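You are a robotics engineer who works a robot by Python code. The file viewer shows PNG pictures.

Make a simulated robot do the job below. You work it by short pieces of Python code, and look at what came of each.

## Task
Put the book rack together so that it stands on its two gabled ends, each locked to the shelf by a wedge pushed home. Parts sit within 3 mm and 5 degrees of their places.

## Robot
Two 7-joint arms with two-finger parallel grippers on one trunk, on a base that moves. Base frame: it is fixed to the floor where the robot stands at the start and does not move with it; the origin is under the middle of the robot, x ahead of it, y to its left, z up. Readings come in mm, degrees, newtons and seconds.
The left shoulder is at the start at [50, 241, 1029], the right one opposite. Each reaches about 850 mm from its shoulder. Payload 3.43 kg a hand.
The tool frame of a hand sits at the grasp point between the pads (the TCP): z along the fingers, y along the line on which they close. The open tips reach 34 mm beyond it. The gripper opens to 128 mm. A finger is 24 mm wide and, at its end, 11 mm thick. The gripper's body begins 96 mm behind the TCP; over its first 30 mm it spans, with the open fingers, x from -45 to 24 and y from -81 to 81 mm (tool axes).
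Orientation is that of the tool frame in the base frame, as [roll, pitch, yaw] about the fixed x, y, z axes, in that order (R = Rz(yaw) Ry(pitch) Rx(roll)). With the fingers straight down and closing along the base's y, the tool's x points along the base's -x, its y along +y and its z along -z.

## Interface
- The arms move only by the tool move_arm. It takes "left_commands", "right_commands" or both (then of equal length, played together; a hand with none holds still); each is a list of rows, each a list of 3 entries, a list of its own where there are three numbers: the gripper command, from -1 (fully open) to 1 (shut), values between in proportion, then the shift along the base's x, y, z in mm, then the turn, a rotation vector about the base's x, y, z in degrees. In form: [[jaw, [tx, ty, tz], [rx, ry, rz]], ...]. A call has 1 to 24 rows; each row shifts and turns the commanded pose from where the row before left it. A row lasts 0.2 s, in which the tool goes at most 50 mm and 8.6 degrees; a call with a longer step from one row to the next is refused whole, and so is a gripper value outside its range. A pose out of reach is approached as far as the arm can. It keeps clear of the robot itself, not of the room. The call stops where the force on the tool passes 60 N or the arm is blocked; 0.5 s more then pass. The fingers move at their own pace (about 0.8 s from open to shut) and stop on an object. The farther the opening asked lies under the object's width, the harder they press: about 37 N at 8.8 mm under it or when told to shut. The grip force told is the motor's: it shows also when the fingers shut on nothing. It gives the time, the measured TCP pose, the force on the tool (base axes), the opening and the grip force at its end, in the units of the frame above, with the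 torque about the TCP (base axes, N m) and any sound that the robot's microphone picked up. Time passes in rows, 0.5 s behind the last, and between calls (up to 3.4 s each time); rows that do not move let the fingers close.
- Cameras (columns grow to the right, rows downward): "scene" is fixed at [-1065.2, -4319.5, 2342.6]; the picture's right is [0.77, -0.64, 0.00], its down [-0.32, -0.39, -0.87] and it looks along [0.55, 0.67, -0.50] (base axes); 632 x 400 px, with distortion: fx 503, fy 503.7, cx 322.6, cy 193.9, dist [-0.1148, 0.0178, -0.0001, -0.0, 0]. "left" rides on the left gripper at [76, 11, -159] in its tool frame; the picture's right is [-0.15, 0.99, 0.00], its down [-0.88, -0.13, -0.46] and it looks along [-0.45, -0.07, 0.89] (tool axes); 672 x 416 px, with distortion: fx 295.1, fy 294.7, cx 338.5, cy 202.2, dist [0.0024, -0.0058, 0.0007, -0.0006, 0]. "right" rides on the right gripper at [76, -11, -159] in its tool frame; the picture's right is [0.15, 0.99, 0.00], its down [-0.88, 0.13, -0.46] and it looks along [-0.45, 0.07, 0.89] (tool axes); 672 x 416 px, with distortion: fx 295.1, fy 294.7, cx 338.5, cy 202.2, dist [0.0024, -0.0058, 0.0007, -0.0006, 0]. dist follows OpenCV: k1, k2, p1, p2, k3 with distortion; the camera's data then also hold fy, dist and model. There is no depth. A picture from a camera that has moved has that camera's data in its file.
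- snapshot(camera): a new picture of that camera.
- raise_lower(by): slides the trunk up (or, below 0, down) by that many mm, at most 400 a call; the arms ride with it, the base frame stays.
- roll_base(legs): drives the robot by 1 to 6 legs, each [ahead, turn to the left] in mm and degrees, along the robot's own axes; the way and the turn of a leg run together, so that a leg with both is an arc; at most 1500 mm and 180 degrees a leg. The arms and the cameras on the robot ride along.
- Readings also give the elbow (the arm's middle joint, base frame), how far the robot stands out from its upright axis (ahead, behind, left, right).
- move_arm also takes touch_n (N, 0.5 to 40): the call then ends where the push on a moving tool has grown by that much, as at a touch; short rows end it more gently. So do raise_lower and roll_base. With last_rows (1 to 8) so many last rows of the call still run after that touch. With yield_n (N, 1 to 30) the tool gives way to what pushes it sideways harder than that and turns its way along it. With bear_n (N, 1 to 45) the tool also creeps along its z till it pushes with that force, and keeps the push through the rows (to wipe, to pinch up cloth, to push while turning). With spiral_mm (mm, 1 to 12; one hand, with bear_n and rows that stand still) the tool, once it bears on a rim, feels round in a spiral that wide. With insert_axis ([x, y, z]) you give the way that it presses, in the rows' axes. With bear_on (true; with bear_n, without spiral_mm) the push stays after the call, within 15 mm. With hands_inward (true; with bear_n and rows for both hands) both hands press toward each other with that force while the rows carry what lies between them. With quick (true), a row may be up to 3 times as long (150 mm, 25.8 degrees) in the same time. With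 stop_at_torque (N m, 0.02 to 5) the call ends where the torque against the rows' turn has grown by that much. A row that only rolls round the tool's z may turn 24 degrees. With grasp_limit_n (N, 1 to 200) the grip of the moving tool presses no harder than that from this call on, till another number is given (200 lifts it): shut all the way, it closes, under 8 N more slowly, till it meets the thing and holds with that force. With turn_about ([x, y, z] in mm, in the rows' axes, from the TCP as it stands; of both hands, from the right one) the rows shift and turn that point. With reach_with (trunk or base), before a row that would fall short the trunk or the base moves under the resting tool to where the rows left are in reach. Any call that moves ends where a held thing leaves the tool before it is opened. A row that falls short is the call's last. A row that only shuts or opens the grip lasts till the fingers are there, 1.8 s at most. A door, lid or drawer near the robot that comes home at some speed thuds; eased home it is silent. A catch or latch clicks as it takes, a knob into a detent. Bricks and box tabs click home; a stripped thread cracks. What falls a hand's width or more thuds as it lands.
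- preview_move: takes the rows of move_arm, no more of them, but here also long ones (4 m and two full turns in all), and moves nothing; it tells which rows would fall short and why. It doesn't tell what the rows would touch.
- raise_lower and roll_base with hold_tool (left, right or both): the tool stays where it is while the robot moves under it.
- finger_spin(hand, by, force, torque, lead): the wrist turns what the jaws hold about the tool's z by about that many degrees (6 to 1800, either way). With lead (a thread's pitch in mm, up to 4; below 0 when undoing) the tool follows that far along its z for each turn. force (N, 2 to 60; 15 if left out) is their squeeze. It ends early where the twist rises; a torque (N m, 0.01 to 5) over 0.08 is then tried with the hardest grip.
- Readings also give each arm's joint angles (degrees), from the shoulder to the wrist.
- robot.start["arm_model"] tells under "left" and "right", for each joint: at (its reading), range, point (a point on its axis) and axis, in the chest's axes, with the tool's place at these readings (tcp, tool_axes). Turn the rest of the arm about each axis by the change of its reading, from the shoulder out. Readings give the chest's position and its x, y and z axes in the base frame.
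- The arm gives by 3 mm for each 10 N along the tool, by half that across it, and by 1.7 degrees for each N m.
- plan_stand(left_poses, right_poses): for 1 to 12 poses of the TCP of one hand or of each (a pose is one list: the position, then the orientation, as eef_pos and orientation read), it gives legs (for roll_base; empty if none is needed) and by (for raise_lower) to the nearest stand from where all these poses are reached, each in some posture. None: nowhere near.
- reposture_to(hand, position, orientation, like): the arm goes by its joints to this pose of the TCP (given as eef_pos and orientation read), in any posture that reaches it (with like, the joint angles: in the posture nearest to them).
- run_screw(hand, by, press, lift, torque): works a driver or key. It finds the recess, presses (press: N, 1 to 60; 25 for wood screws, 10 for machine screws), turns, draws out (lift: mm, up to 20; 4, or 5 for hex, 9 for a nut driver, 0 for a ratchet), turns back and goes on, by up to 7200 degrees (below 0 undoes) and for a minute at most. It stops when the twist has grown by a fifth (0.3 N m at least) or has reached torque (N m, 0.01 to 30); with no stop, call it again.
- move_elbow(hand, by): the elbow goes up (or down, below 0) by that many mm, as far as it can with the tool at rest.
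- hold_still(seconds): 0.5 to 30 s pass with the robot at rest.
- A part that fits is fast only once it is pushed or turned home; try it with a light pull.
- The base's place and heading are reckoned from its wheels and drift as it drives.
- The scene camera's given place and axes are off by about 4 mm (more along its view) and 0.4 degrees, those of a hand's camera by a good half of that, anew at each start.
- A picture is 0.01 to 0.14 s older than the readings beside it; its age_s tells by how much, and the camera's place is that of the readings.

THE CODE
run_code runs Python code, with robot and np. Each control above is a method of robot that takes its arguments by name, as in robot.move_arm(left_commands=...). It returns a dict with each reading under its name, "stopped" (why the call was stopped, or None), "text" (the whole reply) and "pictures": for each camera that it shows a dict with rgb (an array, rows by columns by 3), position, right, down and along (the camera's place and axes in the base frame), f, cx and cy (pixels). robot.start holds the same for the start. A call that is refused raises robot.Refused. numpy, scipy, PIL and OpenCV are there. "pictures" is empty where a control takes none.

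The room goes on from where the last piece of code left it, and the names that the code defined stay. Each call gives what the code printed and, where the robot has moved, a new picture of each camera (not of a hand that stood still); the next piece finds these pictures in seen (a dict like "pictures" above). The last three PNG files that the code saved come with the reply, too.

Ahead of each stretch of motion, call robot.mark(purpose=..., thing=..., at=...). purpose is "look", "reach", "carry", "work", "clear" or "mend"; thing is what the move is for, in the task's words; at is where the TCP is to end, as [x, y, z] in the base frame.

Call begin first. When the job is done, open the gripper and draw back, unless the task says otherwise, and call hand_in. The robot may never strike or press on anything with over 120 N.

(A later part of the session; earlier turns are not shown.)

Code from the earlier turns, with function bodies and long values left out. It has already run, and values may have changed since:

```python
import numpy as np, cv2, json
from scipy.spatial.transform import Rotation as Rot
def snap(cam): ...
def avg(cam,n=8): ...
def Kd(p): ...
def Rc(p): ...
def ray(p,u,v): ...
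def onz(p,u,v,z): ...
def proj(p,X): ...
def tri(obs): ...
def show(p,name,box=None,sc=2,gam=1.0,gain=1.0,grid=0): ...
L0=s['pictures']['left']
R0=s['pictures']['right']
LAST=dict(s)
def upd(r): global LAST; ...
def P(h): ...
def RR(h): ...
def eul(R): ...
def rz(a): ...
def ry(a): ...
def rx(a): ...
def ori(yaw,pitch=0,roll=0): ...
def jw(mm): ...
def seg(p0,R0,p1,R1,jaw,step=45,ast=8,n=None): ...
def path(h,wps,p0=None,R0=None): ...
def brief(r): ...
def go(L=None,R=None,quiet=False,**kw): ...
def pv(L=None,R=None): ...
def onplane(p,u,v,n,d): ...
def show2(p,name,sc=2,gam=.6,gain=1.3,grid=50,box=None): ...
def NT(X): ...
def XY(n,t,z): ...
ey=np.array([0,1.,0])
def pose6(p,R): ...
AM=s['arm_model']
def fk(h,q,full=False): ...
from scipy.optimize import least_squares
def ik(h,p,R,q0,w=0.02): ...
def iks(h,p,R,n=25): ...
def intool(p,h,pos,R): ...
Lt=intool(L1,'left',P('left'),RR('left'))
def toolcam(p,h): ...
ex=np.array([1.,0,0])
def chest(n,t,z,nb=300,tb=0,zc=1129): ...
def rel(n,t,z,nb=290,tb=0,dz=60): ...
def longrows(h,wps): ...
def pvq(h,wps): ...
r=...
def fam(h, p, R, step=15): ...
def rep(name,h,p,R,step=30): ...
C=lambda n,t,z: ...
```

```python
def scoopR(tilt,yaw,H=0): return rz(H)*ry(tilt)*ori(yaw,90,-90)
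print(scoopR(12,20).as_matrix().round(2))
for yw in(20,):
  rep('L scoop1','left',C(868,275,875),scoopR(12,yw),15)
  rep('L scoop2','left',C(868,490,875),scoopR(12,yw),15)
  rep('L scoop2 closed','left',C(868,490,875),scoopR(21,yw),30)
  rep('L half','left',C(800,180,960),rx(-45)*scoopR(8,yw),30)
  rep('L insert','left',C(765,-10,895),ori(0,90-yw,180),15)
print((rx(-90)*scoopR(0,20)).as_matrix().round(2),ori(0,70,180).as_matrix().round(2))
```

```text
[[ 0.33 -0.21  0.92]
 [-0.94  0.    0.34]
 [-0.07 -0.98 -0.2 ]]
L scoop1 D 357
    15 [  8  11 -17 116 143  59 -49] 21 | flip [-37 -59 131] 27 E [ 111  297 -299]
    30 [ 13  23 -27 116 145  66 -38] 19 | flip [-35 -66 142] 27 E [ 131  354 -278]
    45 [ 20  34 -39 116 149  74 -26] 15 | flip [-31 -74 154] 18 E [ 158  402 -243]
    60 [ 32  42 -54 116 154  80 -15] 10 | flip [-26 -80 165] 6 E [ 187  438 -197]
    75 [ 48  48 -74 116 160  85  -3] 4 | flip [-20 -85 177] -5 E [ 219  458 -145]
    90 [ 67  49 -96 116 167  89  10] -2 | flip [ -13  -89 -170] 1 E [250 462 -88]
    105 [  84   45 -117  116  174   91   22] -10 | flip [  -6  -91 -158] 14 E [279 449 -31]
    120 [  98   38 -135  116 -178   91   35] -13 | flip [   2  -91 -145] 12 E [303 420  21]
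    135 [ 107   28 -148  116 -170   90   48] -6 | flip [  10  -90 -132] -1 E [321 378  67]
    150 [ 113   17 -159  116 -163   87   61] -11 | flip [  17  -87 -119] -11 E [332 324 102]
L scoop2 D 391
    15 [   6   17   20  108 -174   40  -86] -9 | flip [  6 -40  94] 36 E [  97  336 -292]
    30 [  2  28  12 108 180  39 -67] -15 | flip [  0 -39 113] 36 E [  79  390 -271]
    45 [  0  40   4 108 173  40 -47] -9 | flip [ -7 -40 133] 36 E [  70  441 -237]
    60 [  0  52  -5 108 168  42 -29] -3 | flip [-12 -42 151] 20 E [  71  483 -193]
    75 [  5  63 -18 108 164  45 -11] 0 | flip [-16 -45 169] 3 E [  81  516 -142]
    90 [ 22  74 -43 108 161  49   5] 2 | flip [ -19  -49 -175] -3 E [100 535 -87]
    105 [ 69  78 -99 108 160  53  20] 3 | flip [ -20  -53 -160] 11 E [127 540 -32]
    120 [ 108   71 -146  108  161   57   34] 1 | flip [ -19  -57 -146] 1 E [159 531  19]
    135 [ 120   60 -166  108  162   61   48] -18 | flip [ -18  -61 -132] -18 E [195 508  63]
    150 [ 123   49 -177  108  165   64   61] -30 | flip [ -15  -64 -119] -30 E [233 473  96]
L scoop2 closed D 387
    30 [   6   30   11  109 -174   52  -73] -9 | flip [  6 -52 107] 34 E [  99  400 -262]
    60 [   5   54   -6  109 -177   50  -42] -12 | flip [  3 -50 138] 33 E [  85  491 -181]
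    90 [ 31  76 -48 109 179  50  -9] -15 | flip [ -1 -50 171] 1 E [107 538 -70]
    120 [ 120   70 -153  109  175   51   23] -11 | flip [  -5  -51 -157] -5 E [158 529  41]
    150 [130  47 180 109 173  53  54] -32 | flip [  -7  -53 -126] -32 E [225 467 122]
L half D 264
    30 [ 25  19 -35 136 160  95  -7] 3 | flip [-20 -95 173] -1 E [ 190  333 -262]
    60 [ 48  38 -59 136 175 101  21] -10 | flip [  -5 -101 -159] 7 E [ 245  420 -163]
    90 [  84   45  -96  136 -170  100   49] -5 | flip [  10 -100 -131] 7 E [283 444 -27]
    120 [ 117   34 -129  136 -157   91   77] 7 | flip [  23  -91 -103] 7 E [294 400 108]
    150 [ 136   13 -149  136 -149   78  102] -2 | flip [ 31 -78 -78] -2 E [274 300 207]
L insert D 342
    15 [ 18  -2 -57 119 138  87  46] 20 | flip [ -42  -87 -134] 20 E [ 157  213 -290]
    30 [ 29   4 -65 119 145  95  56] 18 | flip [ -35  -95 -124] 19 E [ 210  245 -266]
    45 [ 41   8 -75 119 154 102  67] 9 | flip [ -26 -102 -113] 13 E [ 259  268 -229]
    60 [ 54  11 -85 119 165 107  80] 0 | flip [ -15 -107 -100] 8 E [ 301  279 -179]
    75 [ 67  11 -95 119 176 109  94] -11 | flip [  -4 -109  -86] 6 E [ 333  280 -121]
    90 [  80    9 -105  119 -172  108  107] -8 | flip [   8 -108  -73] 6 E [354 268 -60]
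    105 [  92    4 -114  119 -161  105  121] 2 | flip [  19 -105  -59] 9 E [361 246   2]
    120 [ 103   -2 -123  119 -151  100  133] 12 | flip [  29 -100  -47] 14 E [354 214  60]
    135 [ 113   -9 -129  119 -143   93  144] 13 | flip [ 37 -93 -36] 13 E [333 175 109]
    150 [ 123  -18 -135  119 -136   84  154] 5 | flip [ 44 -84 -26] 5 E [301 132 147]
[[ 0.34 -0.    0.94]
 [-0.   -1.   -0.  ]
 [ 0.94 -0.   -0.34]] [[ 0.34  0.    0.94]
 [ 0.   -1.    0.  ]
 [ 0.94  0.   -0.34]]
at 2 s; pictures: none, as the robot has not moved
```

```python
def best(h,p,R,sws=None,flip=True):
    lo,hi=np.array(AM[h]['range']).T
    D,o=fam(h,p,R,15)
    return round(D),[(sw,int(np.min(np.minimum((qb if flip else qa)-lo,hi-(qb if flip else qa))))) for sw,qa,qb,E in o if 30<=sw<=135]
for nb,tb,zc in[(280,0,1079),(270,-50,1049),(290,-40,1109)]:
  print('base',nb,tb,zc)
  C=lambda n,t,z:chest(n,t,z,nb,tb,zc)
  for yw in(0,15):
    print(' yaw',yw)
    print('  sc1',best('left',C(868,275,875),scoopR(12,yw)))
    print('  sc1c',best('left',C(868,275,875),scoopR(21,yw)))
    print('  sc2',best('left',C(868,490,875),scoopR(12,yw)))
    print('  sc2c',best('left',C(868,490,875),scoopR(21,yw)))
    print('  ins',best('left',C(765,-40,895),rx(8)*ori(0,90-yw,180)))
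  print('  lip',best('right',C(896,-140,850),ori(90,32)))
```

```text
base 280 0 1079
 yaw 0
  sc1 (346, [(30, 25), (45, 25), (60, 16), (75, 0), (90, 0), (105, 13), (120, 7), (135, -8)])
  sc1c (341, [(30, 24), (45, 24), (60, 24), (75, 10), (90, -5), (105, 5), (120, 5), (135, -9)])
  sc2 (425, [(30, 44), (45, 44), (60, 44), (75, 36), (90, 0), (105, 33), (120, -10), (135, -28)])
  sc2c (421, [(30, 43), (45, 43), (60, 43), (75, 43), (90, 27), (105, -2), (120, -20), (135, -32)])
  ins (390, [(30, 26), (45, 23), (60, 14), (75, 7), (90, 2), (105, 0), (120, 1), (135, 4)])
 yaw 15
  sc1 (353, [(30, 26), (45, 21), (60, 9), (75, -3), (90, 0), (105, 13), (120, 11), (135, -2)])
  sc1c (348, [(30, 25), (45, 25), (60, 17), (75, 3), (90, -6), (105, 6), (120, 11), (135, -2)])
  sc2 (399, [(30, 37), (45, 37), (60, 27), (75, 7), (90, -4), (105, 13), (120, -2), (135, -21)])
  sc2c (395, [(30, 36), (45, 36), (60, 36), (75, 23), (90, 5), (105, -2), (120, -9), (135, -25)])
  ins (377, [(30, 21), (45, 13), (60, 7), (75, 4), (90, 4), (105, 6), (120, 11), (135, 7)])
  lip (567, [(30, 14), (45, 20), (60, 26), (75, 33), (90, 39), (105, 30), (120, 14), (135, -1)])
base 270 -50 1049
 yaw 0
  sc1 (351, [(30, 26), (45, 26), (60, 26), (75, 7), (90, -5), (105, 11), (120, 1), (135, -14)])
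  sc1c (350, [(30, 26), (45, 26), (60, 26), (75, 18), (90, 1), (105, 0), (120, -1), (135, -16)])
  sc2 (453, [(30, 52), (45, 52), (60, 52), (75, 52), (90, 5), (105, 52), (120, -19), (135, -31)])
  sc2c (452, [(30, 51), (45, 51), (60, 51), (75, 51), (90, 51), (105, 10), (120, -26), (135, -28)])
  ins (348, [(30, 25), (45, 25), (60, 17), (75, 9), (90, 4), (105, 1), (120, 1), (135, 4)])
 yaw 15
  sc1 (350, [(30, 26), (45, 26), (60, 15), (75, 1), (90, -3), (105, 9), (120, 8), (135, -7)])
  sc1c (348, [(30, 25), (45, 25), (60, 23), (75, 9), (90, -3), (105, 1), (120, 7), (135, -7)])
  sc2 (422, [(30, 43), (45, 43), (60, 39), (75, 16), (90, -6), (105, 11), (120, -13), (135, -29)])
  sc2c (421, [(30, 43), (45, 43), (60, 43), (75, 33), (90, 14), (105, -6), (120, -18), (135, -31)])
  ins (337, [(30, 21), (45, 13), (60, 8), (75, 5), (90, 5), (105, 7), (120, 12), (135, 18)])
  lip (577, [(30, 15), (45, 21), (60, 26), (75, 32), (90, 38), (105, 29), (120, 14), (135, -1)])
base 290 -40 1109
 yaw 0
  sc1 (358, [(30, 28), (45, 28), (60, 17), (75, -1), (90, 1), (105, 16), (120, 7), (135, -9)])
  sc1c (350, [(30, 26), (45, 26), (60, 26), (75, 12), (90, -5), (105, 6), (120, 4), (135, -12)])
  sc2 (454, [(30, 52), (45, 52), (60, 52), (75, 52), (90, 32), (105, 52), (120, 5), (135, -23)])
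  sc2c (448, [(30, 50), (45, 50), (60, 50), (75, 50), (90, 45), (105, 14), (120, -13), (135, -31)])
  ins (374, [(30, 31), (45, 25), (60, 16), (75, 8), (90, 2), (105, -1), (120, -1), (135, 1)])
 yaw 15
  sc1 (358, [(30, 28), (45, 20), (60, 7), (75, -5), (90, 1), (105, 14), (120, 10), (135, -4)])
  sc1c (350, [(30, 26), (45, 26), (60, 17), (75, 3), (90, -6), (105, 7), (120, 9), (135, -5)])
  sc2 (424, [(30, 44), (45, 44), (60, 30), (75, 5), (90, 0), (105, 19), (120, 5), (135, -19)])
  sc2c (418, [(30, 42), (45, 42), (60, 42), (75, 26), (90, 4), (105, 0), (120, -6), (135, -25)])
  ins (353, [(30, 24), (45, 16), (60, 9), (75, 5), (90, 3), (105, 4), (120, 8), (135, 10)])
  lip (559, [(30, 17), (45, 24), (60, 31), (75, 38), (90, 44), (105, 32), (120, 16), (135, 0)])
at 2 s; pictures: none, as the robot has not moved
```

```python
def scoopR(tilt,yaw,H=0): return rz(H)*ry(tilt)*ori(yaw,90,90)
nb,tb,zc=300,0,1139
C=lambda n,t,z:chest(n,t,z,nb,tb,zc)
yw=25
print(scoopR(12,yw).as_matrix().round(2));print((rx(-90)*scoopR(0,yw)).as_matrix().round(2),ori(0,90-yw,0).as_matrix().round(2))
rep('sc1','left',C(868,270,875),scoopR(12,yw))
rep('sc2','left',C(868,485,875),scoopR(12,yw))
rep('ins','left',C(765,-40,900),rx(8)*ori(0,90-yw,0))
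rep('lip','right',C(896,-140,850),ori(90,32))
print('turned',best('right',C(760,-170,900),ori(-100,32)))
print('mid',best('right',C(830,-160,900),ori(0,32)))
def swing(h,q1):
    q0=np.array(LAST[h+'_joint angles'])
    for a in np.linspace(0,1,9):
        p,R=fk(h,q0+(np.array(q1)-q0)*a);print('  ',(p+LAST['chest position']).round(),R[:,2].round(2))
pL=C(760,225,960);RL=scoopR(20,yw);qL=[o for o in fam('left',pL,RL,15)[1] if o[0]==60][0][2];print(qL.round());swing('left',qL)
pR=C(870,-165,960);RRr=ori(90,32);qR=[o for o in fam('right',pR,RRr,15)[1] if o[0]==90][0][2];print(qR.round());swing('right',qR)
```

```text
[[-0.41  0.21  0.89]
 [ 0.91  0.    0.42]
 [ 0.09  0.98 -0.19]]
[[-0.42  0.    0.91]
 [ 0.    1.   -0.  ]
 [-0.91  0.   -0.42]] [[-0.42  0.    0.91]
 [ 0.    1.    0.  ]
 [-0.91  0.   -0.42]]
sc1 D 385
    30 [ 11  22 -33 109 134  69 153] 18 | flip [-46 -69 -27] 34 E [ 123  346 -283]
    60 [ 31  38 -61 109 146  85 173] 0 | flip [-34 -85  -7] 30 E [ 191  419 -212]
    90 [  63   42 -100  109  163   95 -165] 0 | flip [-17 -95  15] 19 E [ 264  435 -114]
    120 [  89   31 -134  109 -177   98 -140] -12 | flip [  3 -98  40] 12 E [323 389 -17]
    150 [ 104   11 -158  109 -157   92 -116] -10 | flip [ 23 -92  64] -10 E [351 294  54]
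sc2 D 405
    30 [ -1  25   7 104 161  36 129] 3 | flip [-19 -36 -51] 39 E [  65  374 -280]
    60 [  0  48 -12 104 153  46 163] 9 | flip [-27 -46 -17] 39 E [  70  469 -210]
    90 [  24   68  -52  104  153   57 -170] 2 | flip [-27 -57  10] 39 E [ 113  523 -114]
    120 [  88   67 -131  104  160   67 -145] 4 | flip [-20 -67  35] 15 E [183 522 -18]
    150 [ 109   47 -169  104  169   73 -120] -21 | flip [-11 -73  60] -21 E [259 465  53]
ins D 384
    30 [  30   -1  -70  110  145   99 -125] 15 | flip [-35 -99  55] 15 E [ 211  217 -265]
    60 [  54    3  -89  110  168  109 -102] -3 | flip [ -12 -109   78] 5 E [ 301  239 -184]
    90 [  77    0 -108  110 -167  109  -76] -2 | flip [  13 -109  104] 6 E [351 221 -73]
    120 [  99  -11 -124  110 -144   98  -52] 12 | flip [ 36 -98 128] 12 E [350 168  38]
    150 [ 119  -26 -135  110 -127   81  -35] -3 | flip [ 53 -81 145] -3 E [295  92 119]
lip D 554
    30 [  55   16  -25   58 -118   97  109] 17 | flip [ 62 -97 -71] 17 E [ 308 -317 -156]
    60 [ 65  27 -56  58 -91  83 112] 31 | flip [ 89 -83 -68] 31 E [ 313 -365 -109]
    90 [ 81  31 -90  58 -64  69 109] 45 | flip [116 -69 -71] 45 E [ 323 -383  -45]
    120 [  96   27 -124   58  -33   58   99] 23 | flip [147 -58 -81] 17 E [ 334 -366   19]
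    150 [ 106   16 -154   58    3   54   82] -6 | flip [-177  -54  -98] -13 E [ 344 -319   65]
turned (475, [(30, -31), (45, -28), (60, -21), (75, -12), (90, -2), (105, 4), (120, 5), (135, 8)])
mid (366, [(30, 6), (45, 11), (60, 18), (75, 27), (90, 30), (105, 30), (120, 19), (135, 5)])
[  43.   37.  -70.  137.  -22. -118.  -19.]
   [ 679.  170. 1090.] [ 0.46 -0.07 -0.88]
   [ 709.   54. 1049.] [ 0.55 -0.44 -0.71]
   [ 694.  -40. 1042.] [ 0.53 -0.74 -0.41]
   [ 664.  -83. 1062.] [ 0.53 -0.85 -0.03]
   [ 640.  -69. 1080.] [ 0.61 -0.74  0.29]
   [ 626.  -11. 1068.] [ 0.77 -0.47  0.42]
   [ 605.   69. 1015.] [ 0.94 -0.14  0.32]
   [553. 151. 932.] [0.98 0.17 0.03]
   [459. 226. 850.] [ 0.85  0.42 -0.31]
[ 92.  40. -90.  70. 119. -76. -63.]
   [ 559. -258. 1090.] [ 0.38 -0.13 -0.91]
   [ 564. -127. 1082.] [ 0.32  0.45 -0.83]
   [ 575.  -41. 1142.] [ 0.29  0.84 -0.46]
   [ 623.  -33. 1215.] [ 0.42  0.91 -0.02]
   [ 700.  -90. 1233.] [0.69 0.7  0.19]
   [ 763. -165. 1162.] [0.91 0.41 0.03]
   [ 766. -209. 1029.] [ 0.88  0.26 -0.39]
   [ 692. -201.  904.] [ 0.54  0.33 -0.77]
   [ 569. -164.  850.] [ 0.    0.53 -0.85]
at 2 s; pictures: none, as the robot has not moved
```

```python
nb,tb,zc=275,-30,1139
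C=lambda n,t,z:chest(n,t,z,nb,tb,zc)
pR=C(865,-165,965);RRr=ori(90,32);qR=[o for o in fam('right',pR,RRr,15)[1] if o[0]==90][0][2]
pL=C(790,250,945);RL=scoopR(22,yw);qL=[o for o in fam('left',pL,RL,15)[1] if o[0]==60][0][2]
print(qR.round(),qL.round());swing('left',qL)
robot.mark(purpose='reach',thing='shelf',at=XY(865,-165,965).round().tolist())
r=upd(robot.raise_lower(by=110));brief(r);print(r['chest position'],r['stands out'])
r=upd(robot.reposture_to(hand='right',position=(pR+[0,0,zc]).tolist(),orientation=eul(RRr).tolist(),like=qR.tolist()));brief(r)
```

```text
[ 93.  33. -90.  63. 120. -77. -63.] [  35.   44.  -55.  130.  -16. -100.  -23.]
   [ 679.  170. 1090.] [ 0.46 -0.07 -0.88]
   [ 706.   64. 1045.] [ 0.52 -0.46 -0.72]
   [ 699.  -14. 1039.] [ 0.52 -0.75 -0.42]
   [ 684.  -42. 1059.] [ 0.54 -0.84 -0.06]
   [ 676.  -15. 1074.] [ 0.66 -0.72  0.24]
   [ 672.   52. 1058.] [ 0.82 -0.44  0.36]
   [ 654.  135. 1002.] [ 0.96 -0.12  0.25]
   [605. 215. 919.] [ 0.98  0.19 -0.02]
   [514. 281. 835.] [ 0.84  0.42 -0.34]
t 3.8 stopped: None
  left [679.0, 169.7, 1198.2] [-179.9, 27.9, 172.0] F [0.5, -0.2, 0.0] T [0.01, 0.03, 0.01] open 127.9 0.0 q [116.8, 13.6, -88.2, 38.8, -88.3, 88.7, -161.9]
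  right [561.0, -258.6, 1199.9] [-179.8, 24.0, 161.4] F [0.0, -0.4, 0.5] T [0.0, 0.0, -0.03] open 127.7 0.0 q [134.4, 34.7, -108.1, 76.8, -77.6, 93.7, -123.9]
[-0.4, 0.2, 1138.8] [716.0, 280.0, 355.0, 473.0]
t 9.6 stopped: None
  left [679.2, 169.3, 1199.5] [-179.9, 27.9, 172.0] F [0.2, 0.2, 0.1] T [-0.01, -0.01, 0.0] open 127.9 0.1 q [117.3, 13.0, -88.6, 37.5, -87.8, 88.9, -162.6]
  right [590.1, -134.8, 965.0] [179.9, 31.9, -90.1] F [1.0, -0.8, 0.6] T [-0.01, 0.03, 0.0] open 127.7 0.0 q [91.9, 32.8, -87.4, 62.9, 117.7, -78.2, -61.9]
at 10 s; pictures: scene, right, left
```

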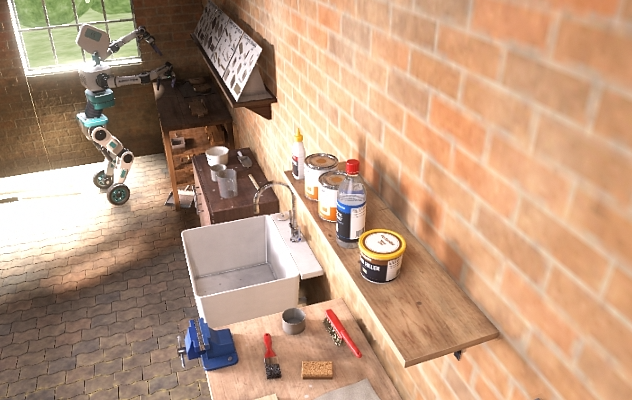

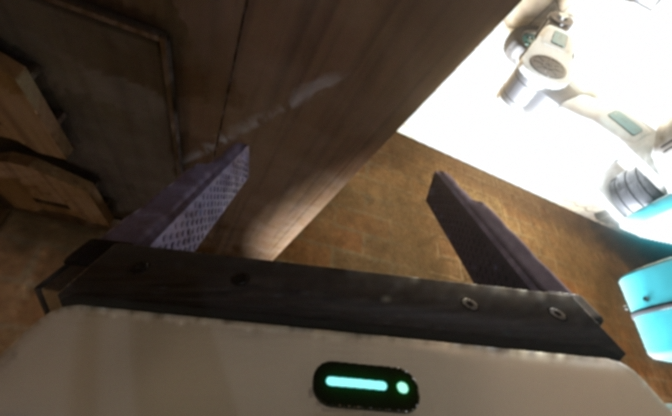

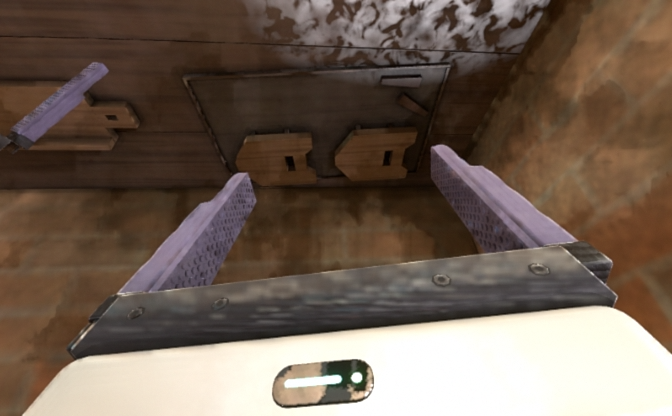

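```python
L2=avg('left',12);R2=avg('right',12);S2=avg('scene',8)
show2(L2,'a.png',7,.7,2.4,10,(225,60,450,195))
robot.mark(purpose='reach',thing='first gabled end',at=XY(790,250,945).round().tolist())
r=upd(robot.reposture_to(hand='left',position=(pL+[0,0,zc]).tolist(),orientation=eul(RL).tolist(),like=qL.tolist()));brief(r);print(r['left_elbow'],r['stands out'])
S3=avg('scene',8);show(S3,'b.png',(70,20,220,215),6,.8,1.2,10)
```

```text
t 14.3 stopped: None
  left [515.0, 278.7, 944.8] [110.1, -8.9, 113.3] F [0.6, 0.3, 0.3] T [-0.02, 0.01, 0.05] open 127.9 0.1 q [33.1, 43.4, -52.8, 129.6, -17.2, -99.2, -24.2]
  right [590.2, -134.9, 964.8] [180.0, 31.9, -90.0] F [-0.4, 0.3, 0.2] T [-0.04, 0.02, 0.0] open 127.7 0.2 q [90.9, 32.9, -86.5, 63.0, 116.8, -78.1, -61.9]
[189.7, 444.0, 949.7] [671.0, 280.0, 514.0, 455.0]
at 14 s; pictures: scene, left, a.png, b.png
```

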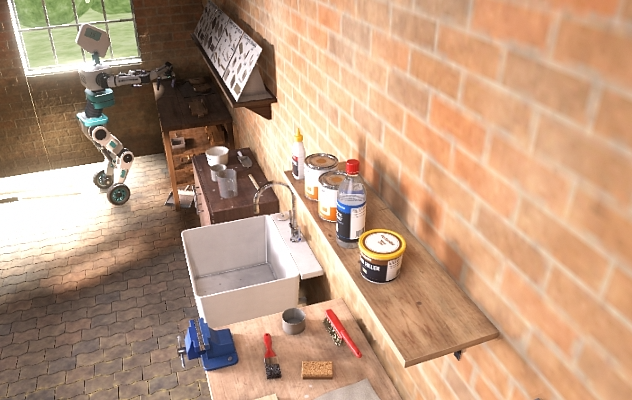

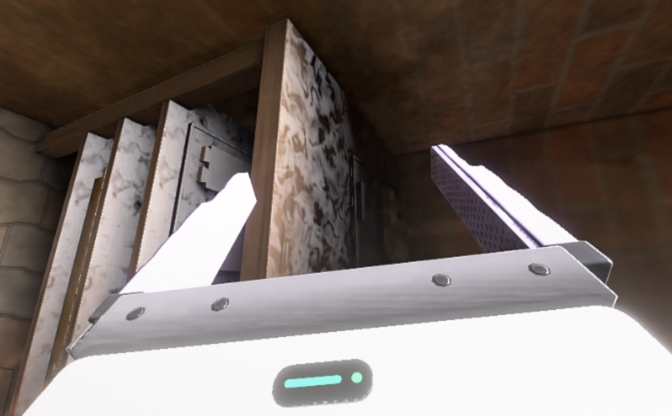

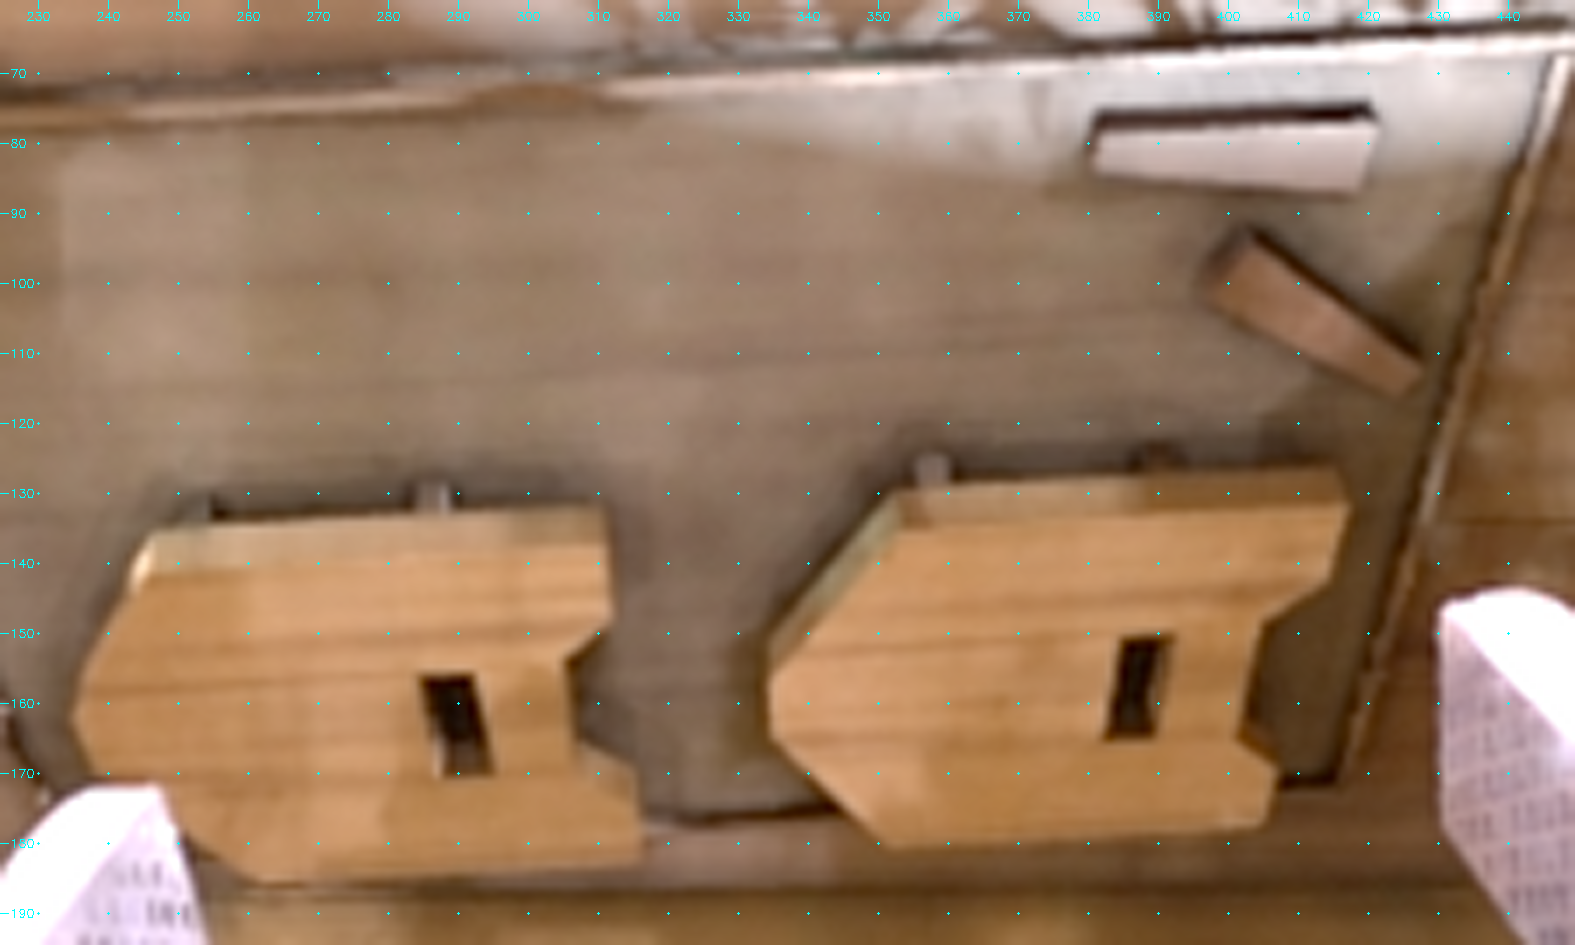

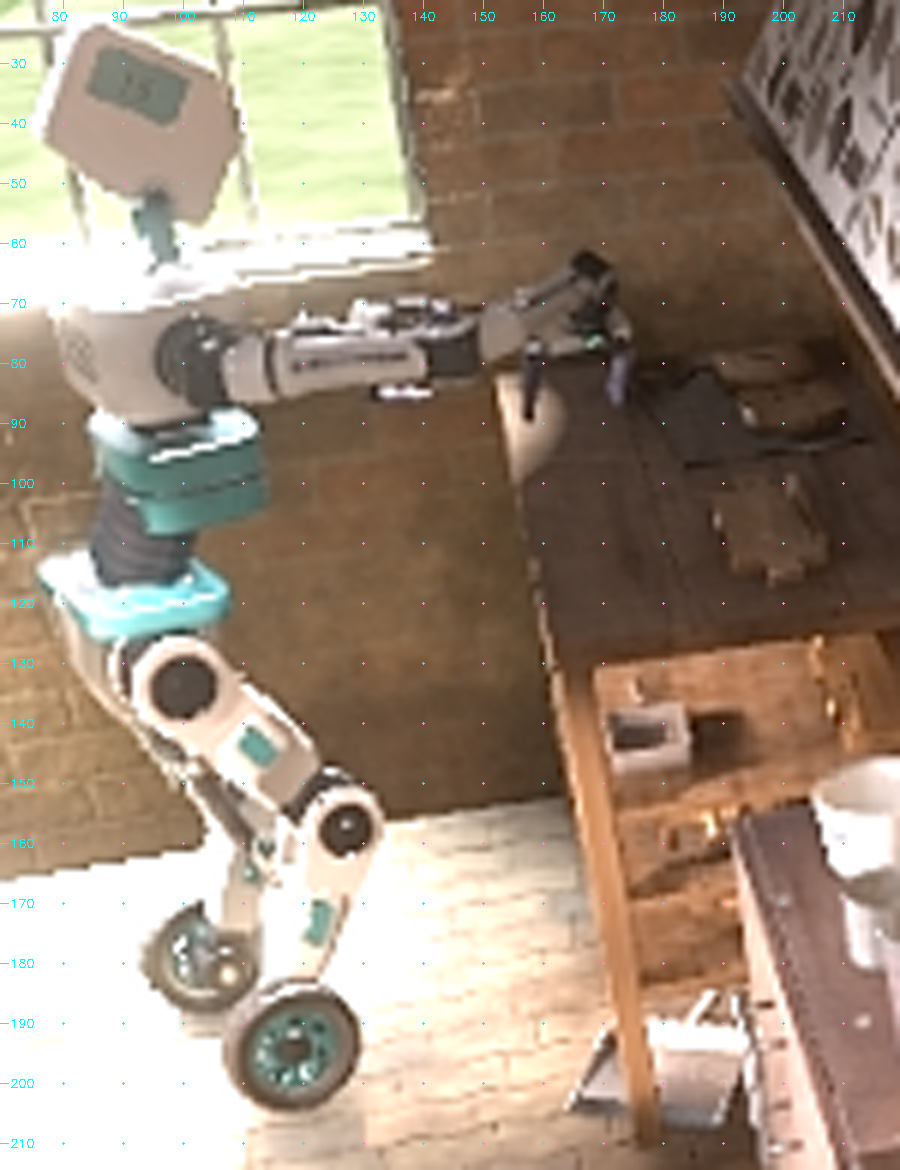

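```python
def arcs(legs,x=0,y=0,h=0):
    for d,a in legs:
        a=np.radians(a);hm=h+a/2;c=d*np.sinc(a/2/np.pi);x+=c*np.cos(hm);y+=c*np.sin(hm);h+=a
    return x,y,np.degrees(h)
T=XY(275,-30,0)
x0,y0,h0=LAST['robot x, y, heading'];print(x0,y0,h0)
f=lambda v:np.array(arcs([[40,v[0]],[v[1],-18.8-h0-v[0]]],x0,y0,np.radians(h0))[:2])-T[:2]
v=least_squares(f,[-30,240]).x;legs=[[40,float(v[0])],[float(v[1]),float(-18.8-h0-v[0])]];print(legs)
robot.mark(purpose='reach',thing='shelf and first gabled end',at=XY(865,-165,965).round().tolist())
r=upd(robot.roll_base(legs=legs));brief(r);print(r['robot x, y, heading'],r['chest position'],r['chest axes'],NT(P('left')),NT(P('right')))
```

```text
-0.6 -1.2 -0.1
[[40, -33.25039192992928], [238.31943065342637, 14.55039192992928]]
t 21.9 stopped: stopped in leg 2: the robot was blocked (the scanner: something stands in the base's way); the commanded pose is now the measured one
  left [785.6, -19.2, 944.9] [109.9, -9.2, 92.1] F [-1.0, 0.0, -0.9] T [0.01, 0.0, -0.03] open 127.9 0.1 q [33.2, 43.4, -52.7, 129.5, -17.1, -99.2, -24.4]
  right [705.9, -433.5, 965.5] [179.9, 32.0, -111.2] F [-0.6, -0.7, 0.1] T [-0.02, -0.03, 0.03] open 127.7 0.1 q [90.8, 32.8, -86.4, 62.9, 116.7, -78.2, -61.9]
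  > stops so far: 1
  > stopped in leg 2: the robot was blocked (the scanner: something stands in the base's way); the commanded pose is now the measured one
[201.3, -92.3, -21.0] [204.3, -93.6, 1138.9] [[0.9324, -0.3613, 0.0], [0.3613, 0.9324, 0.0], [0.0, 0.0, 1.0]] [749.9 235.  944.9] [ 807.9 -182.9  965.5]
at 22 s; pictures: scene, right, left
```

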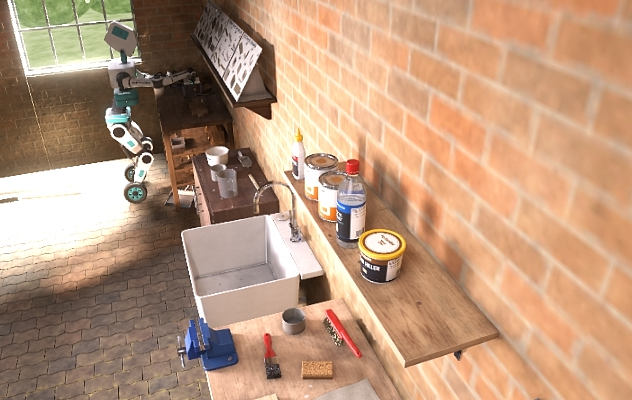

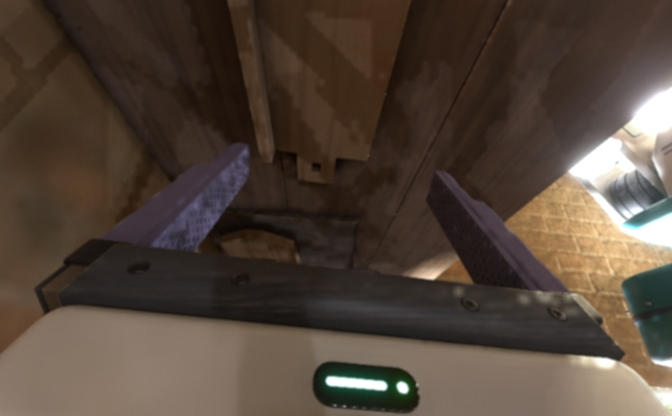

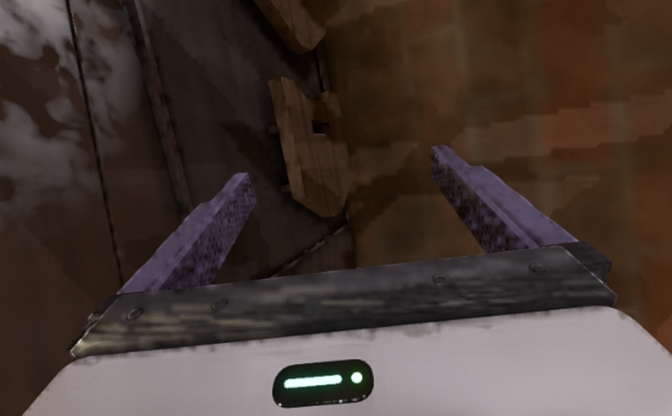

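```python
H=-18.8
def W(R): return rz(H)*R
lipP=pose6(XY(896,-140,850),W(ori(90,32)))
sc1=pose6(XY(868,270,875),W(scoopR(12,25)));sc2=pose6(XY(868,485,875),W(scoopR(12,25)));ins=pose6(XY(765,-40,900),W(rx(8)*ori(0,65,0)))
for a,b in [([sc1,ins],[lipP]),([sc1,sc2,ins],[lipP]),([pose6(XY(758,515,835),W(ori(-90,0))),pose6(XY(819,578,835),W(ori(58,0)))],None)]:
    r=robot.plan_stand(left_poses=a,right_poses=b) if b else robot.plan_stand(left_poses=a)
    print(r['text'])
    if r['legs']:
        x,y,h=arcs(r['legs'],*LAST['robot x, y, heading'][:2],np.radians(LAST['robot x, y, heading'][2]));print(NT([x,y,0]),h-H)
L3=avg('left',12);R3=avg('right',12);S3=avg('scene',8)
show(S3,'a.png',(100,110,220,215),9,.8,1.2,10)
show2(L3,'b.png',6,.65,2.6,10,(230,60,380,230));show2(R3,'c.png',6,.65,2.6,10,(210,0,430,200))
```

```text
legs: None
by: None
legs: None
by: None
legs: [[0.0, -78.7], [-382.4, 0.0], [0.0, 48.7]]
by: 0.0
[159.8 355.1   0. ] -32.2
at 22 s; pictures: scene, a.png, b.png, c.png
```

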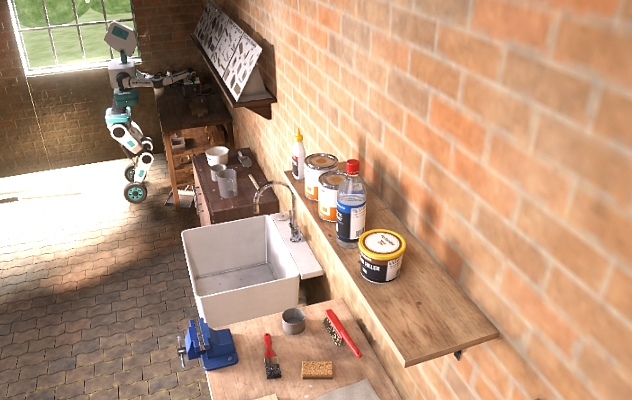

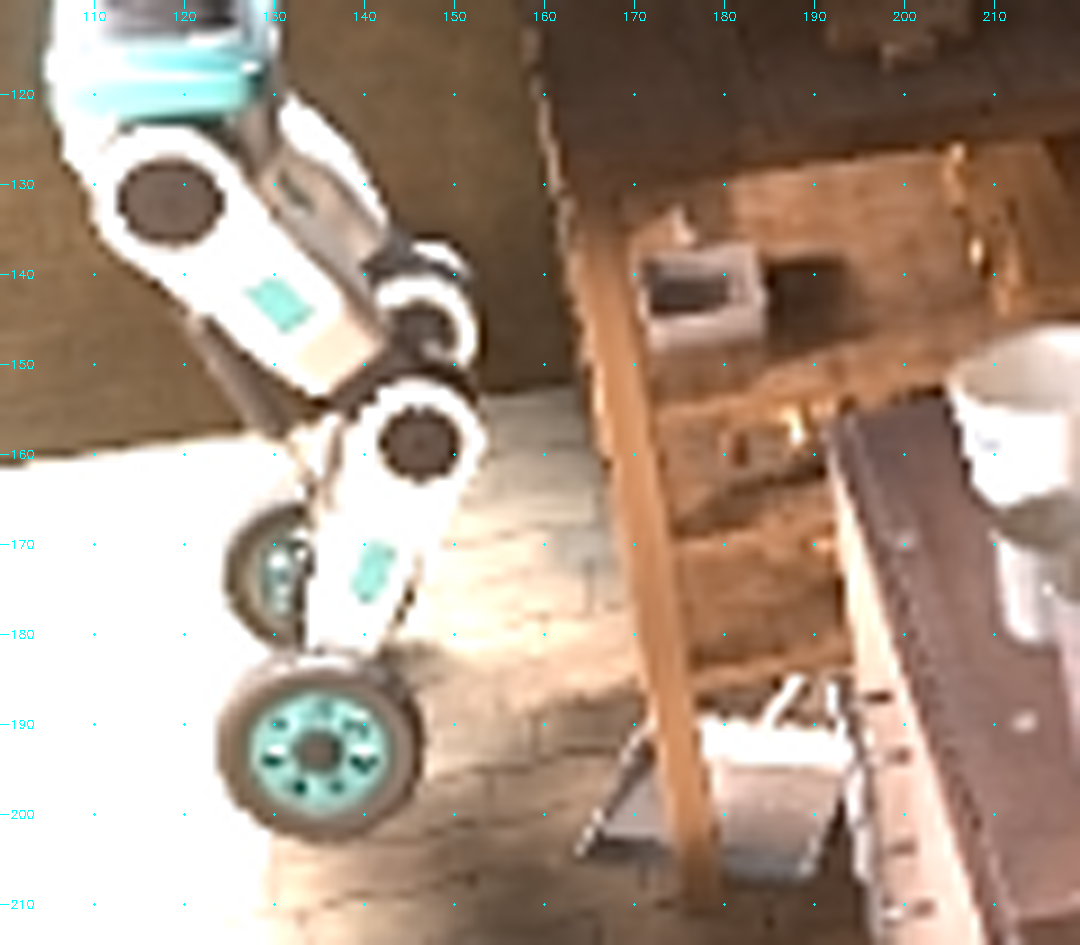

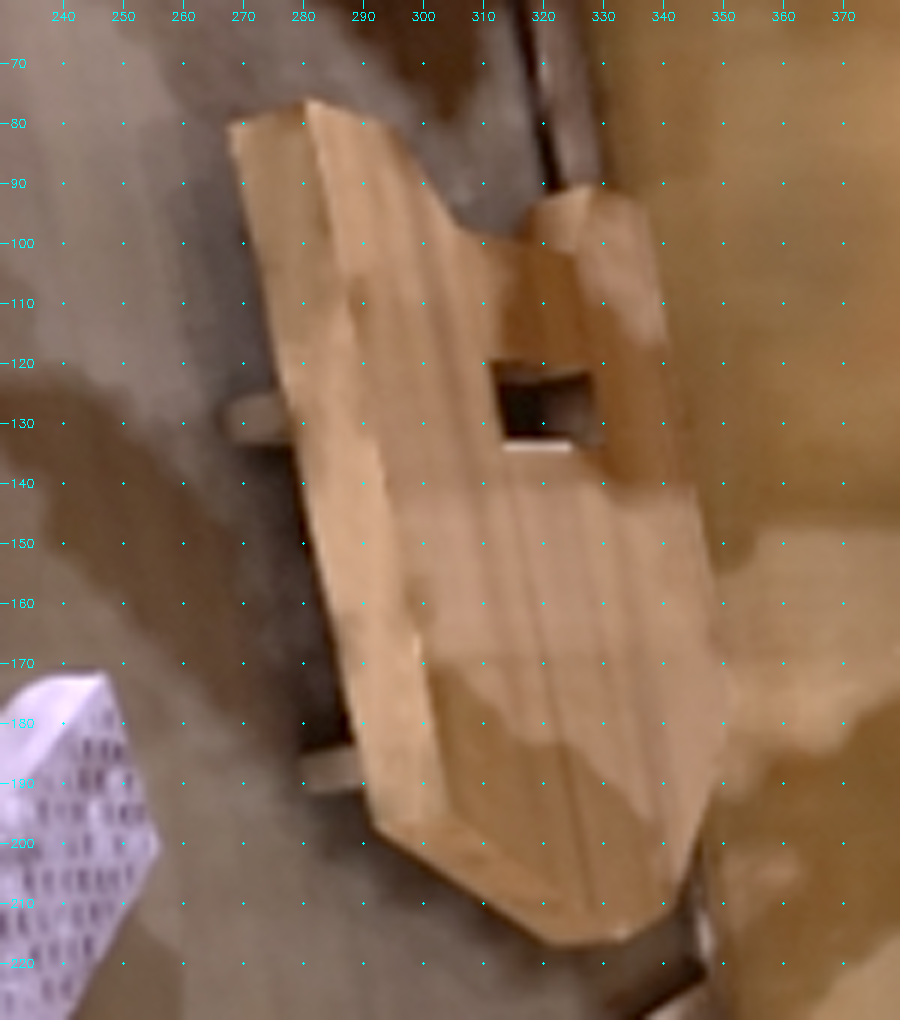

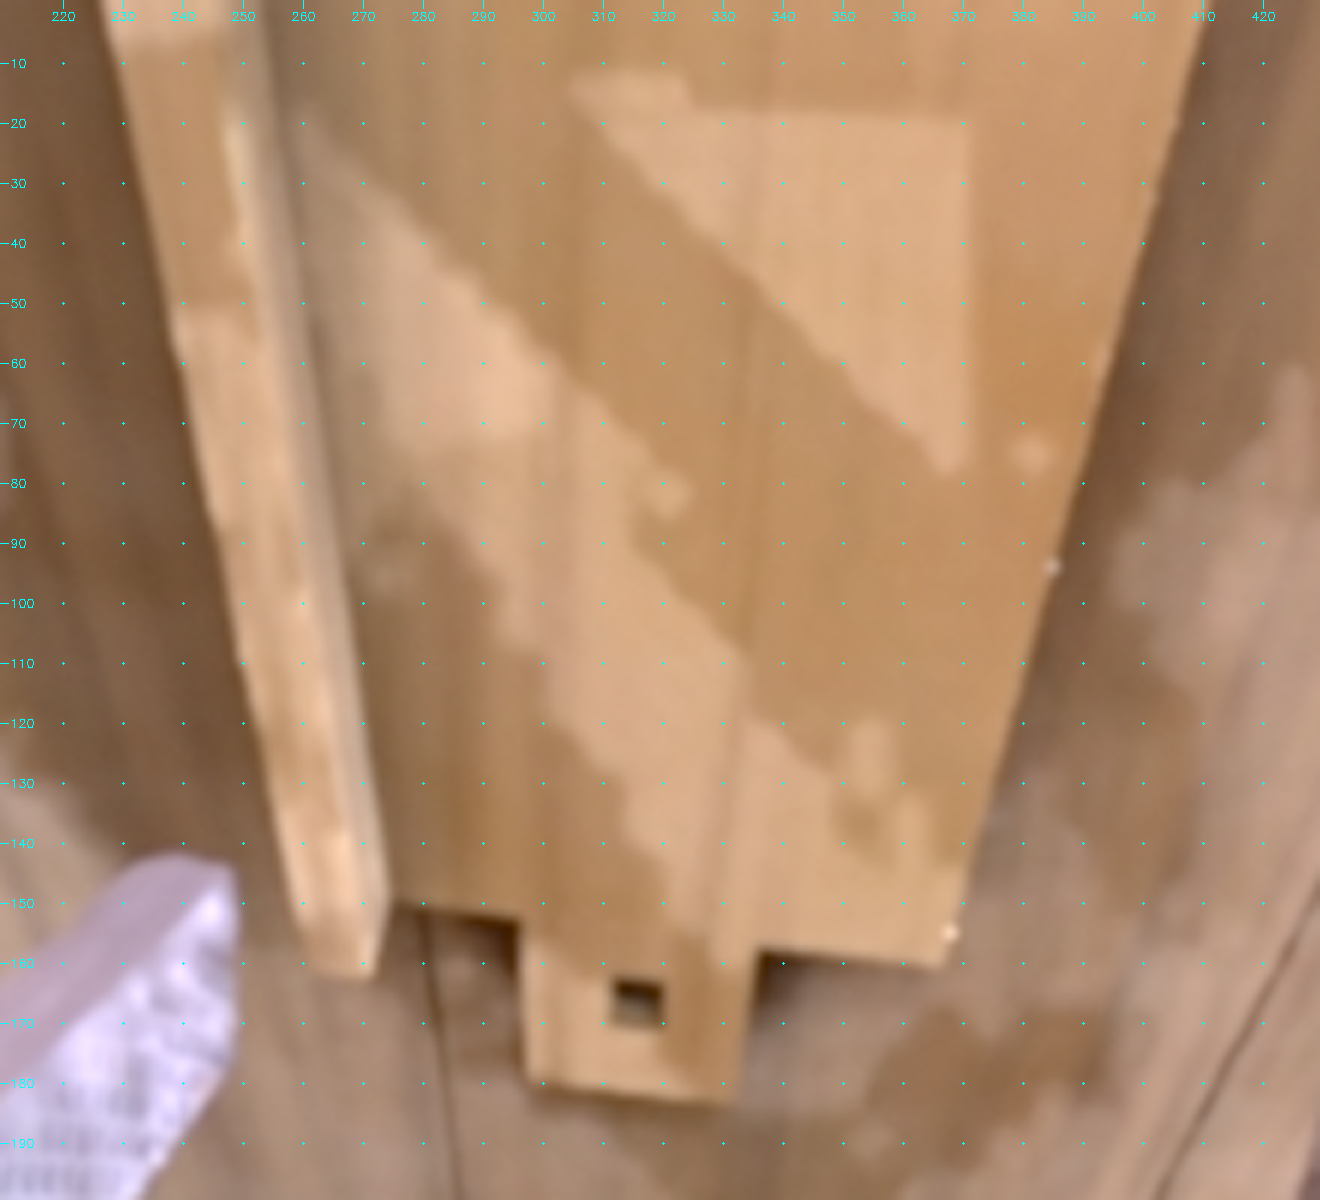

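```python
robot.mark(purpose='reach',thing='shelf',at=XY(896,-140,850).round().tolist())
r=upd(robot.roll_base(legs=[[0,17.5]],hold_tool='both'));brief(r);print(r['robot x, y, heading'],r['chest position'],r['chest axes'],NT(P('left')),NT(P('right')),r['left_elbow'],r['right_elbow'])
```

```text
t 25.6 stopped: None
  left [785.4, -21.0, 946.4] [110.0, -9.2, 92.0] F [0.1, 0.4, -0.3] T [0.0, 0.05, -0.01] open 127.9 0.1 q [43.4, 22.9, -61.7, 113.9, -17.0, -89.8, -31.0]
  right [705.3, -434.7, 964.5] [180.0, 32.0, -111.6] F [0.2, -0.9, 0.7] T [0.01, 0.0, -0.01] open 127.7 0.1 q [89.0, 65.1, -84.1, 86.1, 114.7, -75.3, -53.8]
  > stops so far: 1
[205.0, -93.2, -4.0] [204.3, -93.6, 1139.4] [[0.9976, -0.0688, 0.0001], [0.0688, 0.9976, 0.0], [-0.0001, 0.0, 1.0]] [750.3 233.2 946.4] [ 807.8 -184.2  964.5] [487.3, 233.7, 933.6] [365.4, -619.4, 1140.3]
at 26 s; pictures: scene
```

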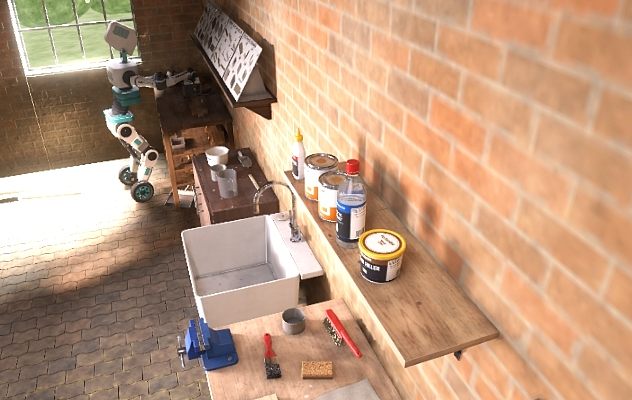

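```python
from matplotlib.path import Path as MP
```

```text
Traceback (most recent call last):
  File "code22", line 2, in <module>
    from matplotlib.path import Path as MP
ModuleNotFoundError: No module named 'matplotlib'
at 26 s; pictures: none, as the robot has not moved
```

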